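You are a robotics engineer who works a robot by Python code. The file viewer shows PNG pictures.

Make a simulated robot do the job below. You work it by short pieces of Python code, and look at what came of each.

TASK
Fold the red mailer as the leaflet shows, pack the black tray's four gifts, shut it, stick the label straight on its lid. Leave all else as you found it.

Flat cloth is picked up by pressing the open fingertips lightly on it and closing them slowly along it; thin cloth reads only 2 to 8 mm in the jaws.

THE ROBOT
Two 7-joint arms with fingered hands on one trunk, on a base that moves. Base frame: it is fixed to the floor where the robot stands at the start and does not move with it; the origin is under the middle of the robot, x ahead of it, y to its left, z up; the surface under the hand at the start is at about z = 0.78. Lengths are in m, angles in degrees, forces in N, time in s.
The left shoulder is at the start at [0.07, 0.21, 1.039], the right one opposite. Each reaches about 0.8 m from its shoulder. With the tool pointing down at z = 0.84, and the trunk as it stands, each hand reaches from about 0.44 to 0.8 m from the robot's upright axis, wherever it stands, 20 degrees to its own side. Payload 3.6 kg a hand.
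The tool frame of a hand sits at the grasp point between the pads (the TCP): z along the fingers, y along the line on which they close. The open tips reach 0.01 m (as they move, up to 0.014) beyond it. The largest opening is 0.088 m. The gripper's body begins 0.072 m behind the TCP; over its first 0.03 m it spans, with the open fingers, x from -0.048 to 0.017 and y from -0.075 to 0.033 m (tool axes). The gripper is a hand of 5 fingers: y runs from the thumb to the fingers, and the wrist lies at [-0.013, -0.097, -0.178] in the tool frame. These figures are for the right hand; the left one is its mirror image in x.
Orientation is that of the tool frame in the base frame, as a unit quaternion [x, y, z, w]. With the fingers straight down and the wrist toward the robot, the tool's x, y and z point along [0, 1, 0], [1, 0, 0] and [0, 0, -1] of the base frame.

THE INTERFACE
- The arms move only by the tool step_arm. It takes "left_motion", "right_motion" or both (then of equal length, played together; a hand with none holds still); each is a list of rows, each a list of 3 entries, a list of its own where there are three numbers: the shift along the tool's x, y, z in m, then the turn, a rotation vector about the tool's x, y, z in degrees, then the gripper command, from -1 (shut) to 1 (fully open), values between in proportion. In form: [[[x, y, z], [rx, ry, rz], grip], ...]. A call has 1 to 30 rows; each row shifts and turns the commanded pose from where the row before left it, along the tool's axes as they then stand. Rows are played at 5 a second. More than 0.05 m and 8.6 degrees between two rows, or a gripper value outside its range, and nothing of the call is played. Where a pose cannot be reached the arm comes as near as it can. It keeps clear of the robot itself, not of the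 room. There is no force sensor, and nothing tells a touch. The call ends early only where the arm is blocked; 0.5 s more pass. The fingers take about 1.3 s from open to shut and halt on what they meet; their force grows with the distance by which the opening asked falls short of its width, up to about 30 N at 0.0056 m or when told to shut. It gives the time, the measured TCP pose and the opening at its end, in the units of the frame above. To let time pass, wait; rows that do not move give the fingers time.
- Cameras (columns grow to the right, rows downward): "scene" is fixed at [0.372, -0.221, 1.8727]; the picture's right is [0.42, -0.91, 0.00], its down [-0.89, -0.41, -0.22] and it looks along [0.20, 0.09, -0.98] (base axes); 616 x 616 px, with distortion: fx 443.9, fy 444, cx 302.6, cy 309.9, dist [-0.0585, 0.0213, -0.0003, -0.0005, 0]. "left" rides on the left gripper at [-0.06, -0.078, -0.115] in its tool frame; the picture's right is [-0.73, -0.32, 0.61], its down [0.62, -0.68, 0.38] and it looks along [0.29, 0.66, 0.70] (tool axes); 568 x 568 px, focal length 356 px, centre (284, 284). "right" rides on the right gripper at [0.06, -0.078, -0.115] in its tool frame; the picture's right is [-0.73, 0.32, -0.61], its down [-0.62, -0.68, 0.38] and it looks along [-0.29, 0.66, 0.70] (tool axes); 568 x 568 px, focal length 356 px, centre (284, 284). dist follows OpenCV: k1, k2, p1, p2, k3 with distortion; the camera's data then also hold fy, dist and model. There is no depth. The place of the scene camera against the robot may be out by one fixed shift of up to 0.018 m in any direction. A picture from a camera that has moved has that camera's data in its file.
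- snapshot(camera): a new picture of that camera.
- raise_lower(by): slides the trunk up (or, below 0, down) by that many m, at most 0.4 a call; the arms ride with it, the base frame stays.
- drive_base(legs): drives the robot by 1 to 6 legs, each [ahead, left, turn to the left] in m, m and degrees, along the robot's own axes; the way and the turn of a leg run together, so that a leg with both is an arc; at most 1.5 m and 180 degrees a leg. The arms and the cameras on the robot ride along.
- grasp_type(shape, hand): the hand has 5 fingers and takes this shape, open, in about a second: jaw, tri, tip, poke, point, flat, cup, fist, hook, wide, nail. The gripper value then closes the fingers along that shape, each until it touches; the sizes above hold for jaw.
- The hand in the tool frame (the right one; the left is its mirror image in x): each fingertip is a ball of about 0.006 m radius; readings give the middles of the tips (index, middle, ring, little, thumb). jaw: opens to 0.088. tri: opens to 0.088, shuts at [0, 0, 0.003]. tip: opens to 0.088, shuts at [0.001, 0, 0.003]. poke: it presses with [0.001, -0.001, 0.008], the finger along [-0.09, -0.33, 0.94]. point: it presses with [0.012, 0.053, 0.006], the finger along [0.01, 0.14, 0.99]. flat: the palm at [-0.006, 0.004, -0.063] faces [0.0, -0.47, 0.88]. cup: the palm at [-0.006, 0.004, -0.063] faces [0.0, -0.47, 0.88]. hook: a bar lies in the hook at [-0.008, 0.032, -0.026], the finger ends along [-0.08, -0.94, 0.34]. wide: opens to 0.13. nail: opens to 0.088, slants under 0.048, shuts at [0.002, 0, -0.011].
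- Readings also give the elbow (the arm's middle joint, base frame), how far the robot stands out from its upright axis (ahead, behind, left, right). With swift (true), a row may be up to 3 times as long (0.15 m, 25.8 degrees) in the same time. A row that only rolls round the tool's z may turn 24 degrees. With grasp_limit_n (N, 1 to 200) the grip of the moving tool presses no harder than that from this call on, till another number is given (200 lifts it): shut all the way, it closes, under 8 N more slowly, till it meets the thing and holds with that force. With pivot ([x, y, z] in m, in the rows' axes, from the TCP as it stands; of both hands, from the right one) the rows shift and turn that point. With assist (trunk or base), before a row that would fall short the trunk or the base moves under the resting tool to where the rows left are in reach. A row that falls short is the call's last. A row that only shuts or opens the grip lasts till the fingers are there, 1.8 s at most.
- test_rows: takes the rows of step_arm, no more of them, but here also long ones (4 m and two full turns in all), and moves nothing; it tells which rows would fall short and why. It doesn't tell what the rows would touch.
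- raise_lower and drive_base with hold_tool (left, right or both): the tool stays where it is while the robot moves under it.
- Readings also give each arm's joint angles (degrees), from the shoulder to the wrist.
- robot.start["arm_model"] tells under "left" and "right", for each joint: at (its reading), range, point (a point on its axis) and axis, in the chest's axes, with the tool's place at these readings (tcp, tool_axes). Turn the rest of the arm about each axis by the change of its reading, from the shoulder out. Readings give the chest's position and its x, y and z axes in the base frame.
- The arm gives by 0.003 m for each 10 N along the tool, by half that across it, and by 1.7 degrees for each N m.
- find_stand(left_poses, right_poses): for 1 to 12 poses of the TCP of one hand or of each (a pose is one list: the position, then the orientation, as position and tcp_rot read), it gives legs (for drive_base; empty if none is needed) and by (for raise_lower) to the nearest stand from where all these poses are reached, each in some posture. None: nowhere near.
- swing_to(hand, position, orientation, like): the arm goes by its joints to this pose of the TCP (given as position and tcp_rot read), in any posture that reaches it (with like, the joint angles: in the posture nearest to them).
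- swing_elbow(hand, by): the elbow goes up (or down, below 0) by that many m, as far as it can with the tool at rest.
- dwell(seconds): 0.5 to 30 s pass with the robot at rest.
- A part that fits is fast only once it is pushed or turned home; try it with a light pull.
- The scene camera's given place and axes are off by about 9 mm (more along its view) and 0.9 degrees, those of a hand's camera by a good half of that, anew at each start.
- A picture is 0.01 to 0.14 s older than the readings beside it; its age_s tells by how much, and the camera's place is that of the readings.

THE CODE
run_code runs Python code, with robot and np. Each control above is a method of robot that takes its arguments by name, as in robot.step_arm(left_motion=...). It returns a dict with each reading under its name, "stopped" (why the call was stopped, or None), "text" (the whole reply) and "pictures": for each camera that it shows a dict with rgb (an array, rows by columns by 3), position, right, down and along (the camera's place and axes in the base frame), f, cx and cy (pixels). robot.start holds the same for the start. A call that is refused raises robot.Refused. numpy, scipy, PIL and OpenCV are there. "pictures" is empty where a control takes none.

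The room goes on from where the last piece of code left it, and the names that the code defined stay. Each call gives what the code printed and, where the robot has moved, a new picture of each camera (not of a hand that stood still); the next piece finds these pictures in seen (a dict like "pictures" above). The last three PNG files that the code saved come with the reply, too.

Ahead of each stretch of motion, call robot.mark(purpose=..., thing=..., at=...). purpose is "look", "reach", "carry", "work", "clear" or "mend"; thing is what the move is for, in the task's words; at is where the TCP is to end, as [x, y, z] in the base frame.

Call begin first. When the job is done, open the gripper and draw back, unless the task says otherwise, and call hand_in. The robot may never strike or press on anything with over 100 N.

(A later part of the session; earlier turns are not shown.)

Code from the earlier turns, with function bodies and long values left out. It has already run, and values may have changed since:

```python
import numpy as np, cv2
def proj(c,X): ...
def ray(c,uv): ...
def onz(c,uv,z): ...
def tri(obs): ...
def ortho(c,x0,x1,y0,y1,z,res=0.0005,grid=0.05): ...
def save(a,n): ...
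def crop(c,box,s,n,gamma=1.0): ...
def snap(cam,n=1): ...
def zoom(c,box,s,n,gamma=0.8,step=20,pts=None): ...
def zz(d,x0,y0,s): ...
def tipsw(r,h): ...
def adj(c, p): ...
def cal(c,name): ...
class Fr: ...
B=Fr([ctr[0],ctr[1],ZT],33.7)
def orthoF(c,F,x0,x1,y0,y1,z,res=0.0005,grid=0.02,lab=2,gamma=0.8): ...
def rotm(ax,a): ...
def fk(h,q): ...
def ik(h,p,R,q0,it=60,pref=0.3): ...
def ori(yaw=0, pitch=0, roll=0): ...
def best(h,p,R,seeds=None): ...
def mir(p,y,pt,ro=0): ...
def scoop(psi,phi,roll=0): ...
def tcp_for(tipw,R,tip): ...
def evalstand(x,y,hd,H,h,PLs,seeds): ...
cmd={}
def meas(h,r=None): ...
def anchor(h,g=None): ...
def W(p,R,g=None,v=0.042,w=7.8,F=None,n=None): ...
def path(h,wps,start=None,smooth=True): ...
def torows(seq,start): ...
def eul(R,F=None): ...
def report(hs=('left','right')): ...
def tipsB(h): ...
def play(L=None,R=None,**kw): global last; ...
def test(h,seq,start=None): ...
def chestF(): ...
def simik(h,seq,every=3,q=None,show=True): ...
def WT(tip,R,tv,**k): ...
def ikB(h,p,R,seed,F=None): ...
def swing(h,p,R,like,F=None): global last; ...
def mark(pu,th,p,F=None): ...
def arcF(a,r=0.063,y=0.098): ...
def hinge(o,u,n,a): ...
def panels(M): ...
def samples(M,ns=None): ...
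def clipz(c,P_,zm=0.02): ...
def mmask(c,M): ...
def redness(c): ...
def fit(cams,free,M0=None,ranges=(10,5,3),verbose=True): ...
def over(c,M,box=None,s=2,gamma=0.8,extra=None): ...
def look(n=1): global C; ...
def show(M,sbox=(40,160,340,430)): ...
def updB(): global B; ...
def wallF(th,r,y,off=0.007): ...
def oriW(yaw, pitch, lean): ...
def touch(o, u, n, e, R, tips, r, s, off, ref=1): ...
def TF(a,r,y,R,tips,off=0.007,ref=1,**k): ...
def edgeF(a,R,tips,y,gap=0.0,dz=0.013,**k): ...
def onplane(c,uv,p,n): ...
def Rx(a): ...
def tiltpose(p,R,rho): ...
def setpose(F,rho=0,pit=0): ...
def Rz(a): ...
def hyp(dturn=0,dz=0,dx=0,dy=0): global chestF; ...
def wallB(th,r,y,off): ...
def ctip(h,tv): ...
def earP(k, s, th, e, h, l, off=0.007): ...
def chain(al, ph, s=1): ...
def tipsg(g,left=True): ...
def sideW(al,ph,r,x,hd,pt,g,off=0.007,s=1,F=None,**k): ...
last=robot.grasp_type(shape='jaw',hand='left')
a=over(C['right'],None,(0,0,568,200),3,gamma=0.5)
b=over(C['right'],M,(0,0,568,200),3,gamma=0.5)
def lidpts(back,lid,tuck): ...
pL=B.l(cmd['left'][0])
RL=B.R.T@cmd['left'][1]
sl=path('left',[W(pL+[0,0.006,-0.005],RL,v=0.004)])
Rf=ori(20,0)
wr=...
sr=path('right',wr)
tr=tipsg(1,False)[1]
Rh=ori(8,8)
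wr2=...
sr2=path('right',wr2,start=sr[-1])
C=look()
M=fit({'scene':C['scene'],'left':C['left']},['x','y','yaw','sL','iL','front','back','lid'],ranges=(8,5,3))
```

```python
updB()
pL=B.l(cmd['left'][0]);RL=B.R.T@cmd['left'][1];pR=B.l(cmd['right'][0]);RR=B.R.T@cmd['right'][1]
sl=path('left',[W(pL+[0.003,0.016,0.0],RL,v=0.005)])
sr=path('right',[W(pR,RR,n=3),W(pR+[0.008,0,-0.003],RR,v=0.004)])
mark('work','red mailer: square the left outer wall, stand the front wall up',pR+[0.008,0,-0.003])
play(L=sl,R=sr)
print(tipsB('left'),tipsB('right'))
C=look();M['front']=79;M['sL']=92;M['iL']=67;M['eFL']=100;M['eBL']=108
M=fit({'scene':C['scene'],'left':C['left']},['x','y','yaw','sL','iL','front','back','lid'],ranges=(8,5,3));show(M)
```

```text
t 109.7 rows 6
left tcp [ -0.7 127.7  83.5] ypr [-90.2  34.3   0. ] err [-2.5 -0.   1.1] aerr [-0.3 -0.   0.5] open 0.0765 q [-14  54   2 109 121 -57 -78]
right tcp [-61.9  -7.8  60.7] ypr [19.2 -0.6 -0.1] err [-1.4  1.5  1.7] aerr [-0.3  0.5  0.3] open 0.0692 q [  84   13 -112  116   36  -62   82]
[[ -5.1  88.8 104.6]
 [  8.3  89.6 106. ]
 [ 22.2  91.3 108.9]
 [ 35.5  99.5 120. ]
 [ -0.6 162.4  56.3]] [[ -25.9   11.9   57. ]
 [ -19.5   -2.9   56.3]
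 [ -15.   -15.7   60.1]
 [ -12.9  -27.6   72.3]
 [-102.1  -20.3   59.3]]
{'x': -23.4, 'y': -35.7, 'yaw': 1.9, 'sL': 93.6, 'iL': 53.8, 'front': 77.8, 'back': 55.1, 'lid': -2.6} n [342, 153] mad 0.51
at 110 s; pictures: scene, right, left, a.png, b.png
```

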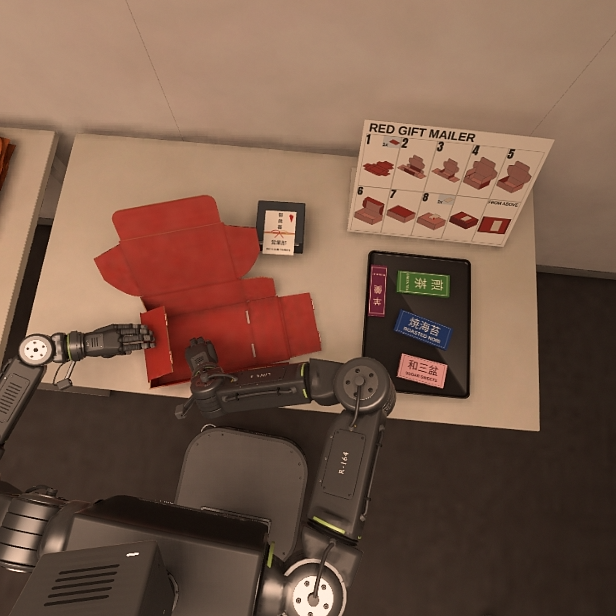

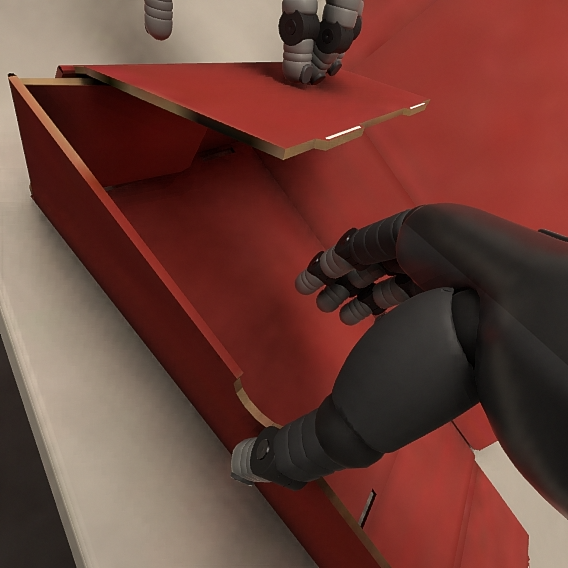

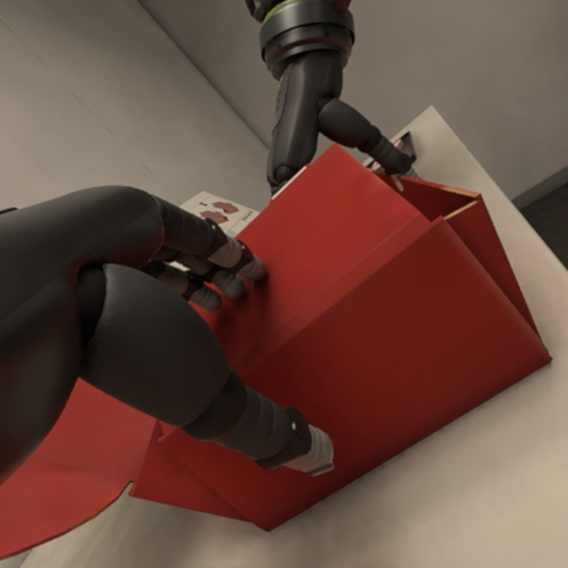

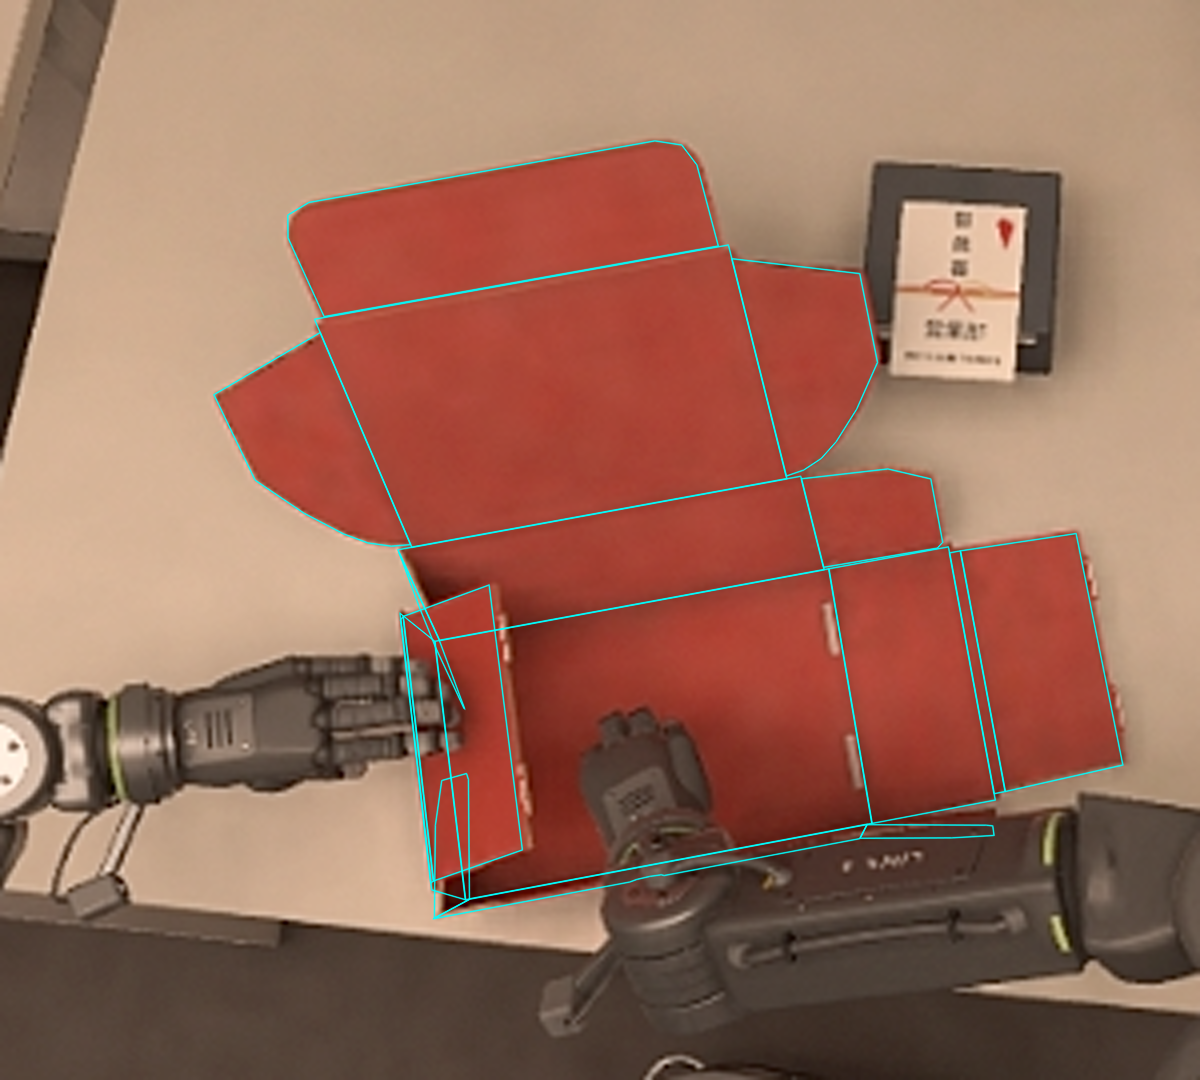

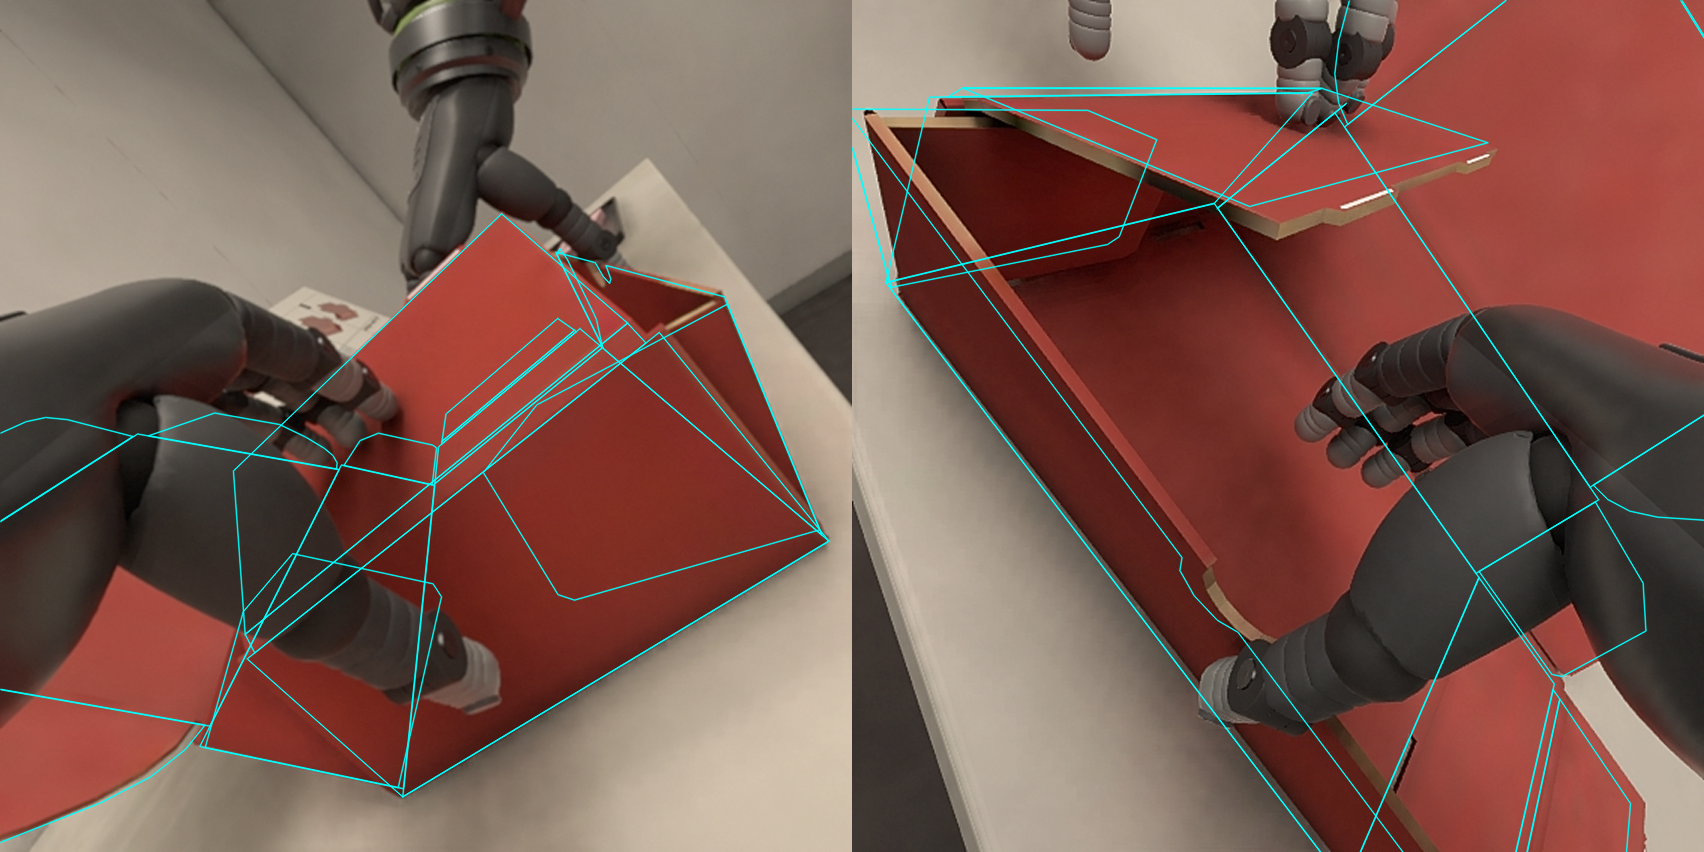

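```python
updB()
e0=lidpts(M['back'],M['lid'],M['tuck'])[2];print(e0)
pR=B.l(cmd['right'][0]);RR=B.R.T@cmd['right'][1]
tr=tipsg(1,False)[1];Rh=ori(10,24)
wr2=[W(pR+[-0.008,0,0.012],RR,v=0.02),W(pR+[-0.004,-0.004,0.055],RR,g=0.8),WT((0.13,0.0,0.25),ori(14,14),tr,g=1,v=0.047),WT((e0[0]-0.002,0.01,e0[1]+0.028),Rh,tr,v=0.047),WT((e0[0]+0.02,0.01,e0[1]-0.012),Rh,tr,v=0.03)]
sr2=path('right',wr2);q=simik('right',sr2,every=2)
r=test('right',sr2);print(r['text'][:200])
```

```text
[0.2599 0.2485]
0 [  85.   14. -111.  119.   37.  -63.   83.] e0.0 a0.0 m17 elb [-203. -326.  344.] wr [-158.  -52.  253.]
2 [  95.   16. -107.  122.   45.  -63.   82.] e0.0 a0.0 m17 elb [-206. -334.  398.] wr [-150.  -58.  317.]
4 [ 101.   14. -102.  113.   50.  -60.   78.] e0.0 a0.0 m21 elb [-204. -324.  429.] wr [-106.  -55.  367.]
6 [100.   9. -99.  97.  51. -55.  71.] e0.0 a0.0 m25 elb [-192. -300.  430.] wr [-47. -48. 390.]
8 [ 96.  -1. -97.  75.  49. -48.  64.] e0.0 a0.0 m22 elb [-172. -252.  410.] wr [ 24. -36. 389.]
10 [ 92.  -9. -94.  57.  46. -42.  58.] e0.0 a0.0 m14 elb [-162. -211.  385.] wr [ 67. -29. 372.]
11 [ 88. -11. -94.  52.  44. -39.  56.] e0.0 a0.0 m12 elb [-161. -200.  364.] wr [ 76. -30. 342.]
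min margin 12.2 bad 0
right every row is in reach
right fingertips at the last pose, as now bent (base frame): [[0.629, 0.233, 1.015], [0.639, 0.223, 1.015], [0.649, 0.213, 1.018], [0.653, 0.2, 1.028], [0.579, 0.175, 0.982]]
every row is in reach
right fingertips at the last pose, as now bent (base frame): [[0.629, 0.233, 1.015], [0.639, 0.223, 1.015], [0.649, 0.213, 1.018], [0.653, 0.2, 1.028], [0.579, 0.175, 0.982]]
at 110 s; pictures: scene
```

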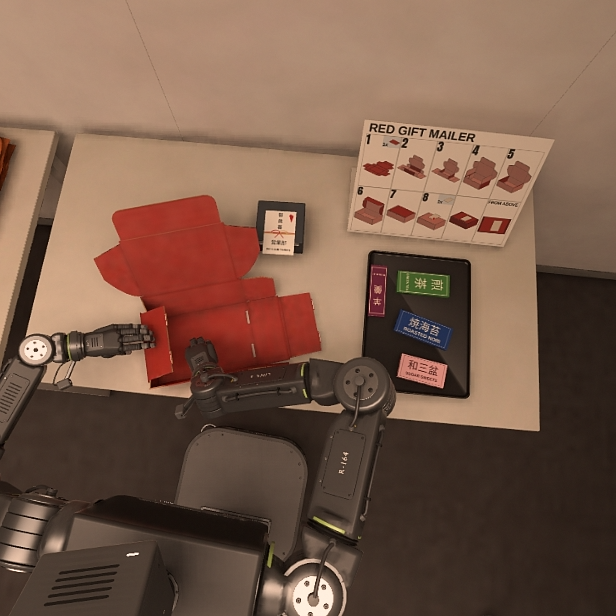

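```python
mark('reach','red mailer: top edge of the lid',(e0[0]-0.025,0.01,e0[1]-0.03))
play(R=sr2)
C=look();save(over(C['right'],M,None,1.5),'a.png');print(tipsB('right'))
```

```text
t 112.8 rows 12
right tcp [234.9  13.4 218.8] ypr [10.4 23.8 -0.2] err [ 2.8  2.7 -0.1] aerr [-0.3  0.2  0.4] open 0.0863 q [ 87 -11 -92  52  44 -40  55]
[[280.1  27.2 236.4]
 [284.   12.5 235. ]
 [284.1  -0.5 239.8]
 [276.9 -14.9 252.8]
 [190.1   5.4 197.4]]
at 113 s; pictures: scene, right, a.png
```

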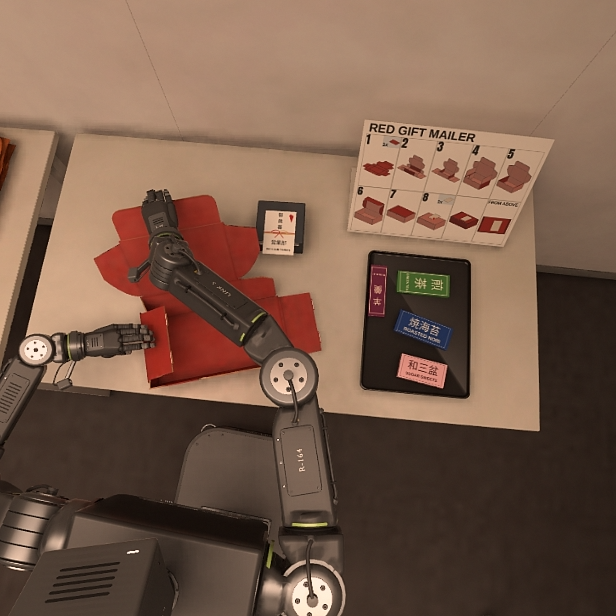

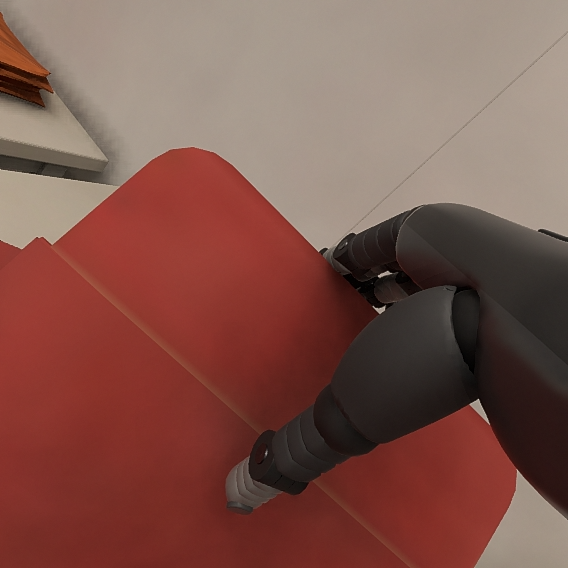

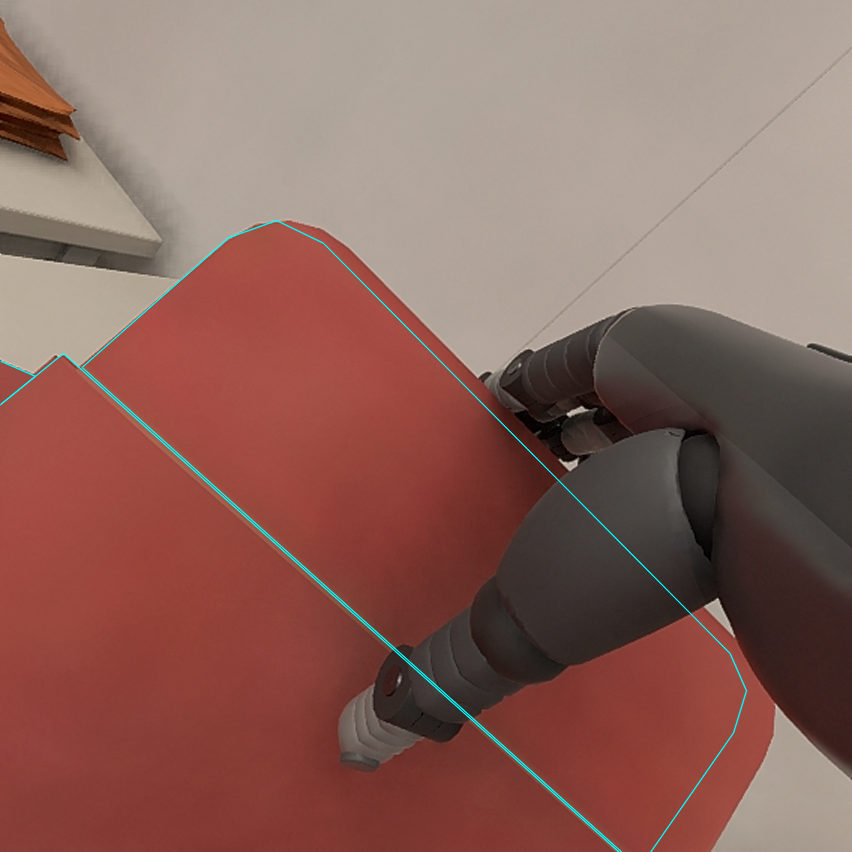

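```python
def hookW(st,pt,hd=8,y=0.012,dep=0.018,v=0.035):
    e=lidpts(*st)[2];a=np.radians(pt)
    tip=e+dep*np.array([np.sin(a),-np.cos(a)])+0.008*np.array([np.cos(a),np.sin(a)])
    return WT((tip[0],y,tip[1]),ori(hd,pt),tr,v=v)
wr=[hookW((58,1,6),19,v=0.02),hookW((66,4,7),13),hookW((74,7,8),8),hookW((82,10,9),4,v=0.025)]
sr=path('right',wr);simik('right',sr,every=2)
mark('work','red mailer: stand the back wall up by its lid',B.l(wr[-1]['p']))
play(R=sr)
print(tipsB('left'),tipsB('right'))
C=look();M['back']=80;M['lid']=12;M['tuck']=9;M['eBL']=100
M=fit({'scene':C['scene'],'left':C['left']},['x','y','yaw','sL','iL','front','back','lid','dL'],ranges=(8,5,3));show(M)
```

```text
0 [ 88. -10. -91.  56.  45. -44.  55.] e0.0 a0.0 m13 elb [-162. -206.  366.] wr [ 67. -24. 356.]
2 [ 92.  -5. -89.  69.  50. -56.  58.] e0.0 a0.0 m18 elb [-166. -232.  389.] wr [ 33. -18. 396.]
4 [100.   1. -91.  84.  60. -65.  64.] e0.0 a0.0 m16 elb [-178. -260.  431.] wr [-16. -16. 436.]
6 [109.   4. -97.  95.  69. -65.  71.] e0.0 a0.0 m16 elb [-194. -272.  476.] wr [-58. -15. 452.]
7 [113.   5. -99.  99.  72. -64.  74.] e0.0 a0.0 m16 elb [-202. -274.  493.] wr [-74. -14. 457.]
min margin 13.4 bad 0
t 115.0 rows 8
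right tcp [ 34.8  19.6 285.6] ypr [ 8.2  3.8 -0.1] err [ 2.6  5.7 -0.4] aerr [-0.2  0.2  0.2] open 0.0863 q [109   5 -94  99  69 -69  72]
[[ -5.8  88.8 104.2]
 [  7.5  90.2 104.1]
 [ 21.4  91.1 108.5]
 [ 34.8  99.1 119.6]
 [ -0.9 162.6  56.3]] [[ 83.7  30.3 286.6]
 [ 86.5  17.1 284.4]
 [ 87.7   4.3 289.7]
 [ 85.   -9.1 305.1]
 [-14.9  12.8 281.1]]
{'x': -24.8, 'y': -38.1, 'yaw': 1.9, 'sL': 90.6, 'iL': 59.7, 'front': 78.4, 'back': 88.3, 'lid': 3.7, 'dL': 4.2} n [214, 208] mad 0.67
at 115 s; pictures: scene, right, a.png, b.png
```

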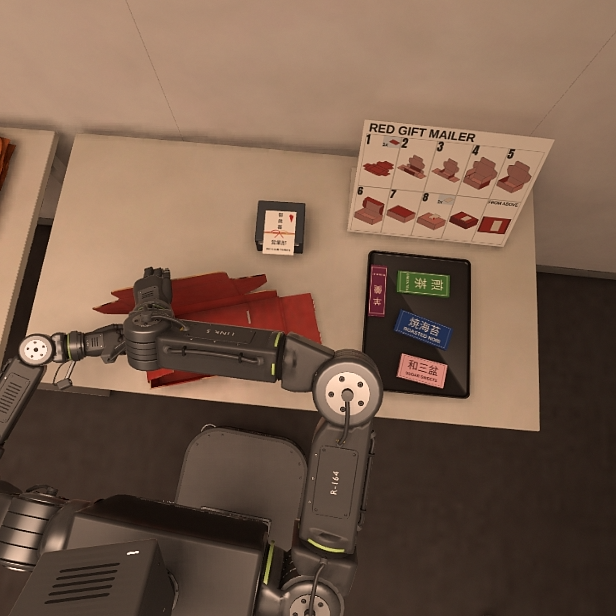

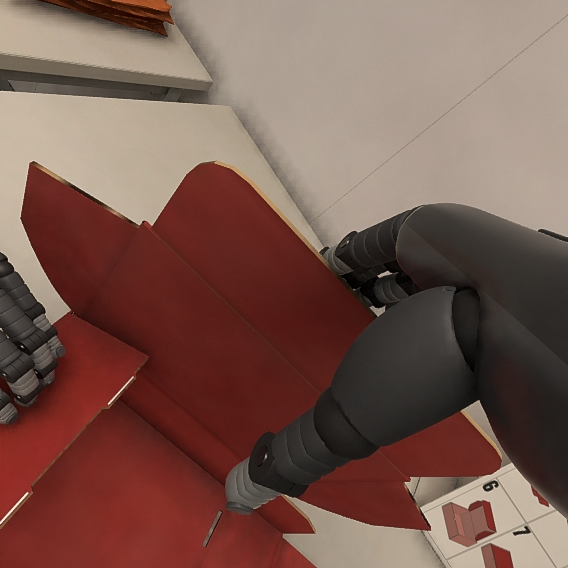

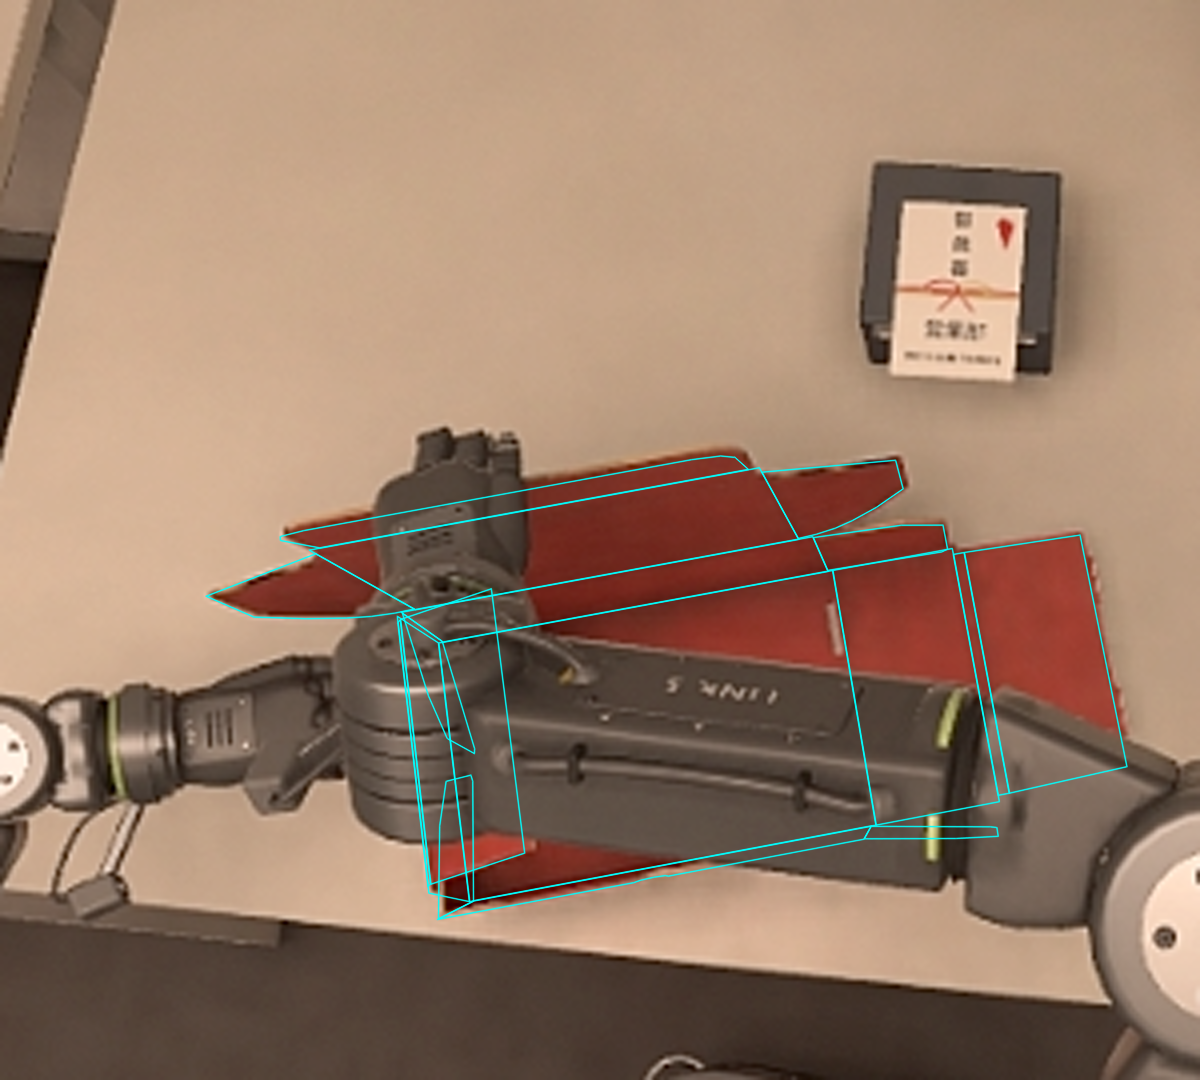

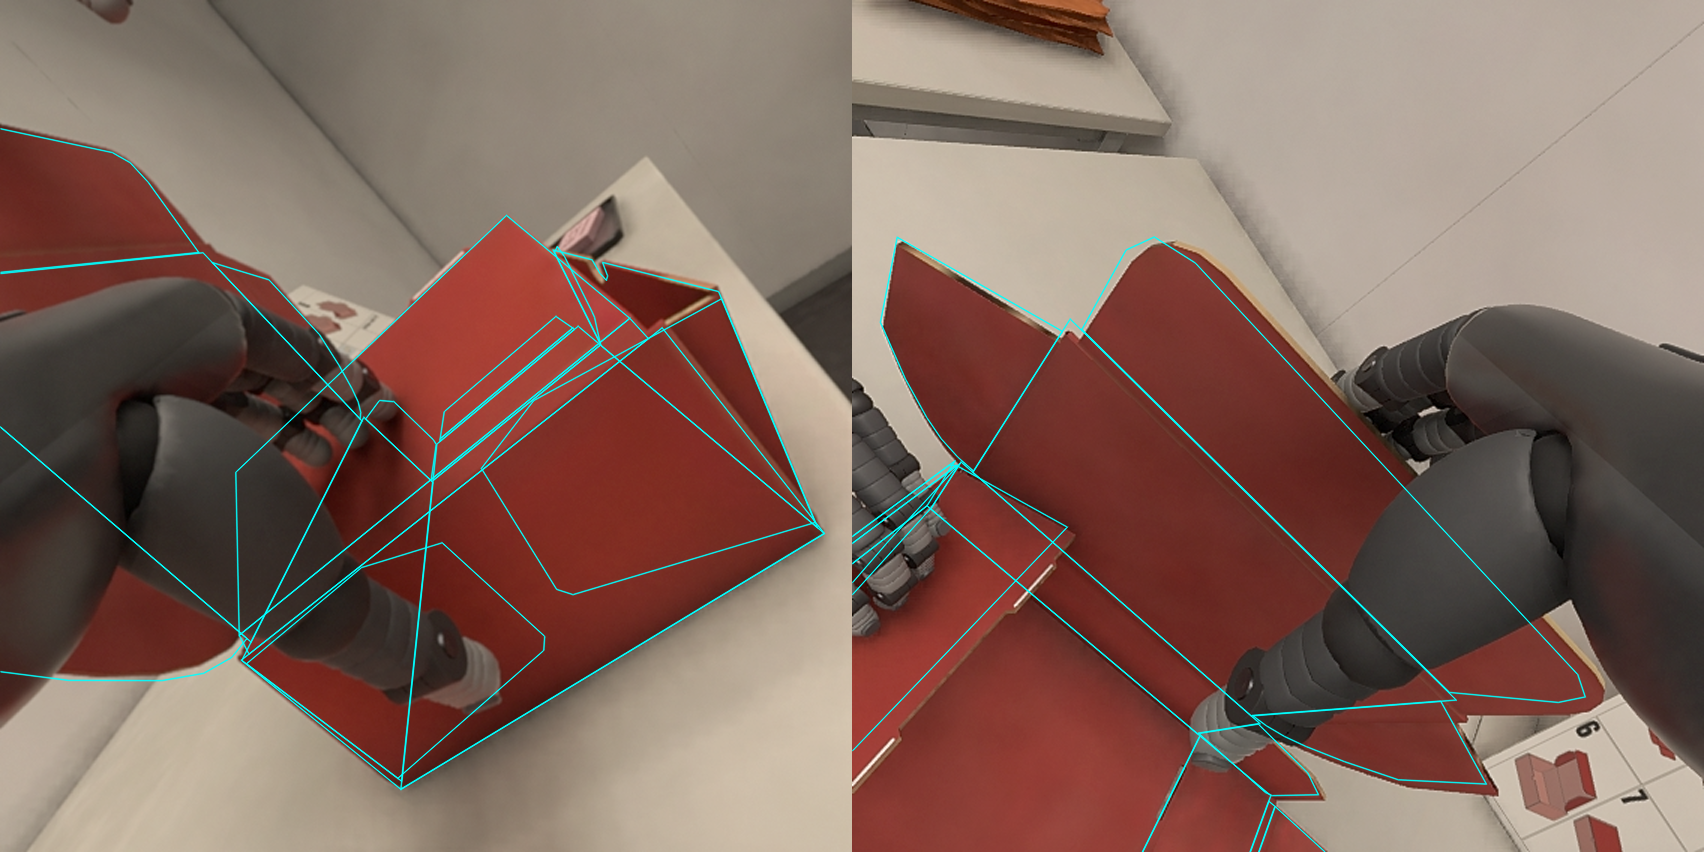

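```python
updB()
def foldW(ph,r,pt,gap=0.001,x=0.008,s=1,al=90,**k):
    best=None
    for g in np.linspace(1,-1,201):
        w=sideW(al,ph,r,x,-90,pt,g,0.007,s=s,**k);th=B.l(w['p']+w['R']@tipsg(g,s>0)[4])
        yw=0.126+(th[2]-0.001)/np.tan(np.radians(al))
        if s*th[1]<=yw+0.0075+gap: break
    return w
wl=[sideW(90,75,0.037,0.008,-90,31,0.5,0.007,v=0.010),foldW(95,0.038,26,0.006,v=0.010),foldW(115,0.041,20,0.001,v=0.010),foldW(137,0.044,13,0.0,v=0.010)]
sl=path('left',wl)
for p,R,g in sl: print(round(g,2),(np.array([B.l(p+R@t) for t in tipsg(g)[[1,4]]])*1000).round().tolist())
simik('left',sl,every=3)
```

```text
0.47 [[8.0, 87.0, 99.0], [-1.0, 154.0, 61.0]]
0.21 [[8.0, 83.0, 89.0], [-1.0, 142.0, 61.0]]
0.07 [[8.0, 80.0, 78.0], [-1.0, 136.0, 56.0]]
-0.03 [[8.0, 81.0, 66.0], [-1.0, 134.0, 50.0]]
-0.15 [[8.0, 84.0, 53.0], [-1.0, 133.0, 43.0]]
0 [-13.  57.  -0. 112. 117. -54. -73.] e0.0 a0.0 m27 elb [-229.  462.  205.] wr [ 11. 296. 186.]
3 [ -2.  62. -14. 115. 101. -50. -57.] e0.0 a0.0 m29 elb [-195.  461.  224.] wr [ 12. 255. 199.]
4 [  2.  63. -19. 115.  95. -51. -52.] e0.0 a0.0 m28 elb [-185.  458.  229.] wr [ 12. 243. 202.]
min margin 27.0 bad 0
at 115 s; pictures: none, as the robot has not moved
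```

```python
wl=[sideW(90,75,0.037,0.008,-90,31,0.5,0.007,v=0.008),foldW(95,0.038,26,0.008,v=0.008),foldW(115,0.041,20,0.003,v=0.008),foldW(137,0.044,13,0.002,v=0.008)]
for w in wl: w['n']=1.5
sl=path('left',wl)
mark('work','red mailer: fold the left inner wall over the ears',B.l(wl[-1]['p']))
play(L=sl)
print(tipsB('left'))
C=look();M['iL']=135;M['eBL']=91;M['eFL']=91;M['tuck']=3
M=fit({'scene':C['scene'],'left':C['left'],'right':C['right']},['x','y','yaw','sL','front','back','lid','dL','tuck'],ranges=(8,5,3));show(M)
```

```text
STOPPED stopped in row 7 (left hand): the arm was blocked; the commanded pose is now the measured one
t: 118.0
left_position: [0.359, 0.1405, 0.871]
left_tcp_rot: [0.941, 0.312, 0.04, 0.125]
left_opening: 0.0474
left_shape: jaw
left_fingertips: [[-0.0045, 0.0264, 0.004], [0.009, 0.0261, 0.0031], [0.0234, 0.0259, 0.0004], [0.0363, 0.0277, -0.0104], [-0.0027, -0.0362, -0.0002]]
left_joint angles: [0.1, 65.0, -13.3, 119.1, 98.3, -51.6, -48.6]
left_elbow: [0.0011, 0.3208, 1.0227]
right_position: [0.4421, 0.0904, 1.0701]
right_tcp_rot: [0.392, 0.919, 0.031, 0.018]
right_opening: 0.0873
right_shape: jaw
right_fingertips: [[0.0062, 0.0474, 0.0036], [-0.0099, 0.0506, 0.0046], [-0.0227, 0.0504, -0.0007
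t 118.0 rows 7
left tcp [ -2.3 110.4  88.5] ypr [-89.   15.1  -0.2] err [-1.3  0.3 38.1] aerr [-2.1  0.1  1. ] open 0.0474 q [  0  65 -13 119  98 -52 -49]
[[ -6.3  83.8  91.5]
 [  7.2  84.6  92.3]
 [ 21.6  85.7  94.8]
 [ 34.5  87.  105.7]
 [ -5.6 145.4  79.3]]
{'x': -25.8, 'y': -46.2, 'yaw': 1.9, 'sL': 63.3, 'front': 83.0, 'back': 91.8, 'lid': -2.6, 'dL': 15.0, 'tuck': 20.1} n [243, 121, 8] mad 0.77
at 118 s; pictures: scene, left, a.png, b.png
```

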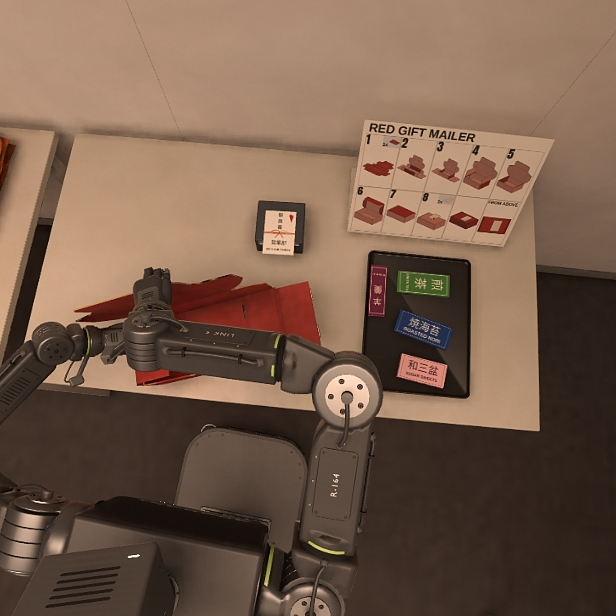

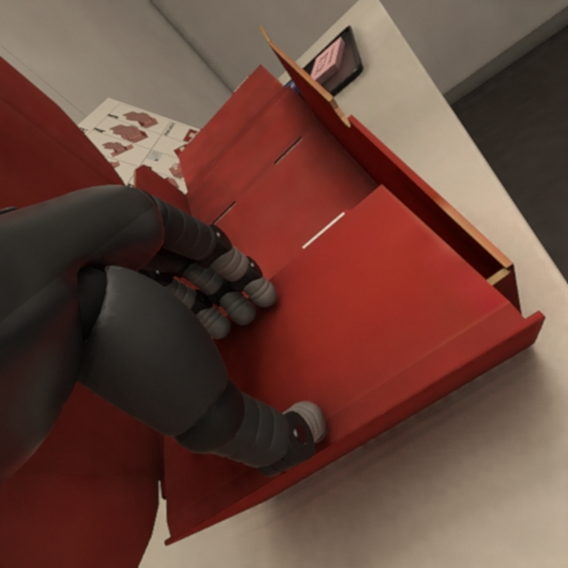

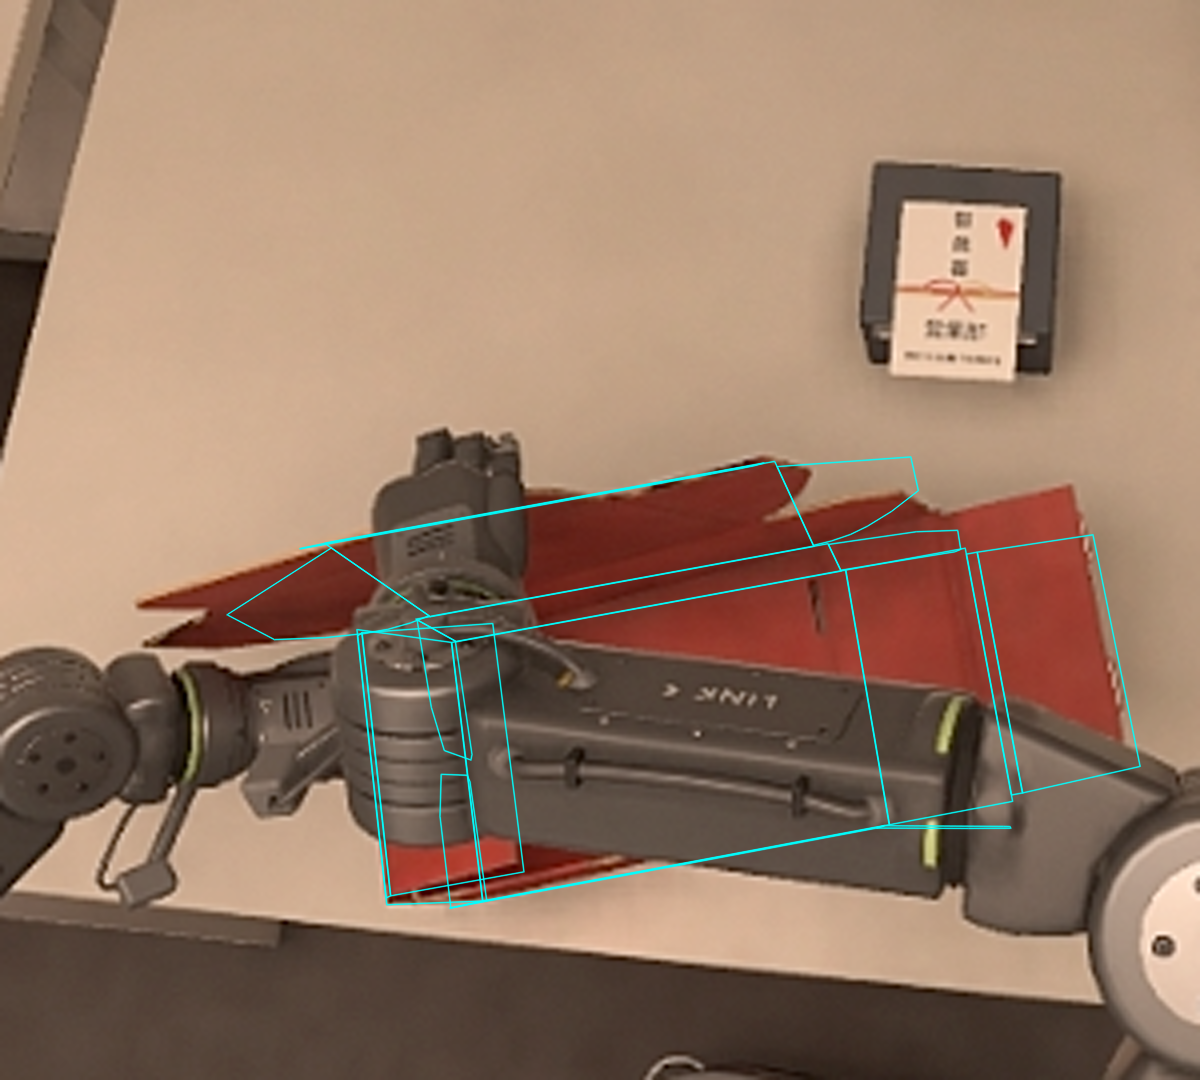

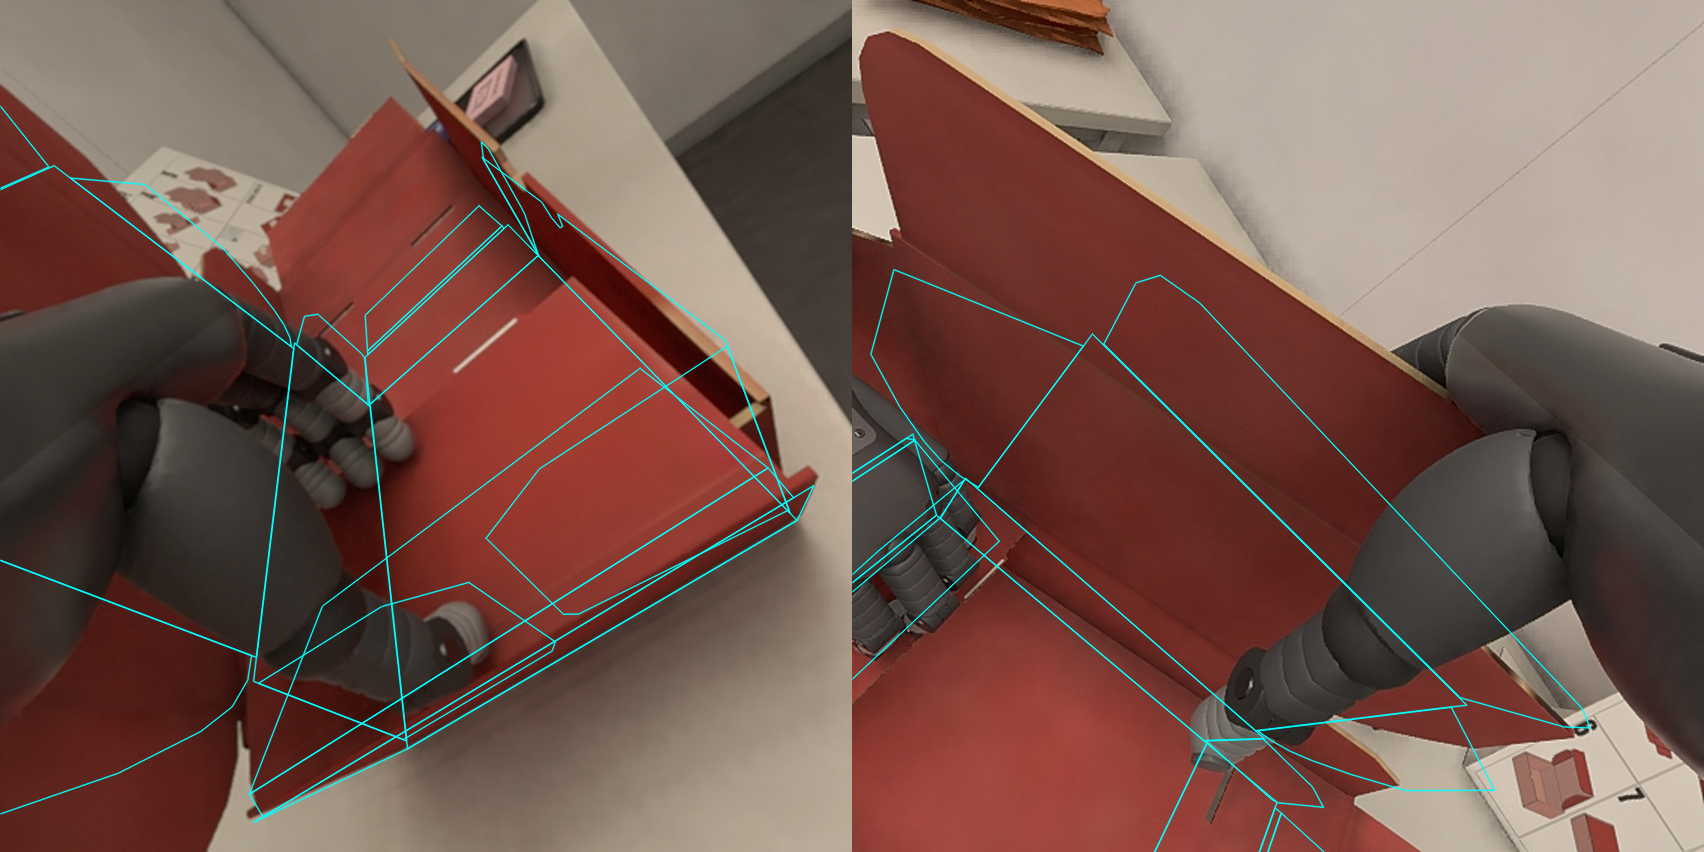

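```python
print(last['text'])
anchor('left')
zoom(C['scene'],(60,240,340,410),5,'a.png',step=20)
zoom(C['left'],(100,0,568,568),2,'b.png',step=20)
zoom(C['right'],(0,0,568,568),2,'c.png',step=20)
```

```text
t: 118.0
left_position: [0.359, 0.1405, 0.871]
left_tcp_rot: [0.941, 0.312, 0.04, 0.125]
left_opening: 0.0474
left_shape: jaw
left_fingertips: [[-0.0045, 0.0264, 0.004], [0.009, 0.0261, 0.0031], [0.0234, 0.0259, 0.0004], [0.0363, 0.0277, -0.0104], [-0.0027, -0.0362, -0.0002]]
left_joint angles: [0.1, 65.0, -13.3, 119.1, 98.3, -51.6, -48.6]
left_elbow: [0.0011, 0.3208, 1.0227]
right_position: [0.4421, 0.0904, 1.0701]
right_tcp_rot: [0.392, 0.919, 0.031, 0.018]
right_opening: 0.0873
right_shape: jaw
right_fingertips: [[0.0062, 0.0474, 0.0036], [-0.0099, 0.0506, 0.0046], [-0.0227, 0.0504, -0.0007], [-0.0356, 0.0468, -0.0164], [0.0003, -0.0503, 0.0012]]
right_joint angles: [108.7, 4.5, -93.8, 98.4, 69.3, -69.1, 72.1]
right_elbow: [0.4303, -0.2802, 1.2581]
left joints allow a turn about the tool's z of: [170.0, -80.0]
trunk travel left (down, up): [-0.696, 0.244]
robot x, y, heading: [0.025, -0.1746, 14.3]
stands out: [0.534, 0.267, 0.563, 0.273]
chest position: [0.0268, -0.1712, 1.1591]
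chest axes: [[0.9685, 0.2489, 0.0003], [-0.2489, 0.9685, -0.0006], [-0.0004, 0.0005, 1.0]]
stopped in row 7 (left hand): the arm was blocked; the commanded pose is now the measured one
at 118 s; pictures: a.png, b.png, c.png
```

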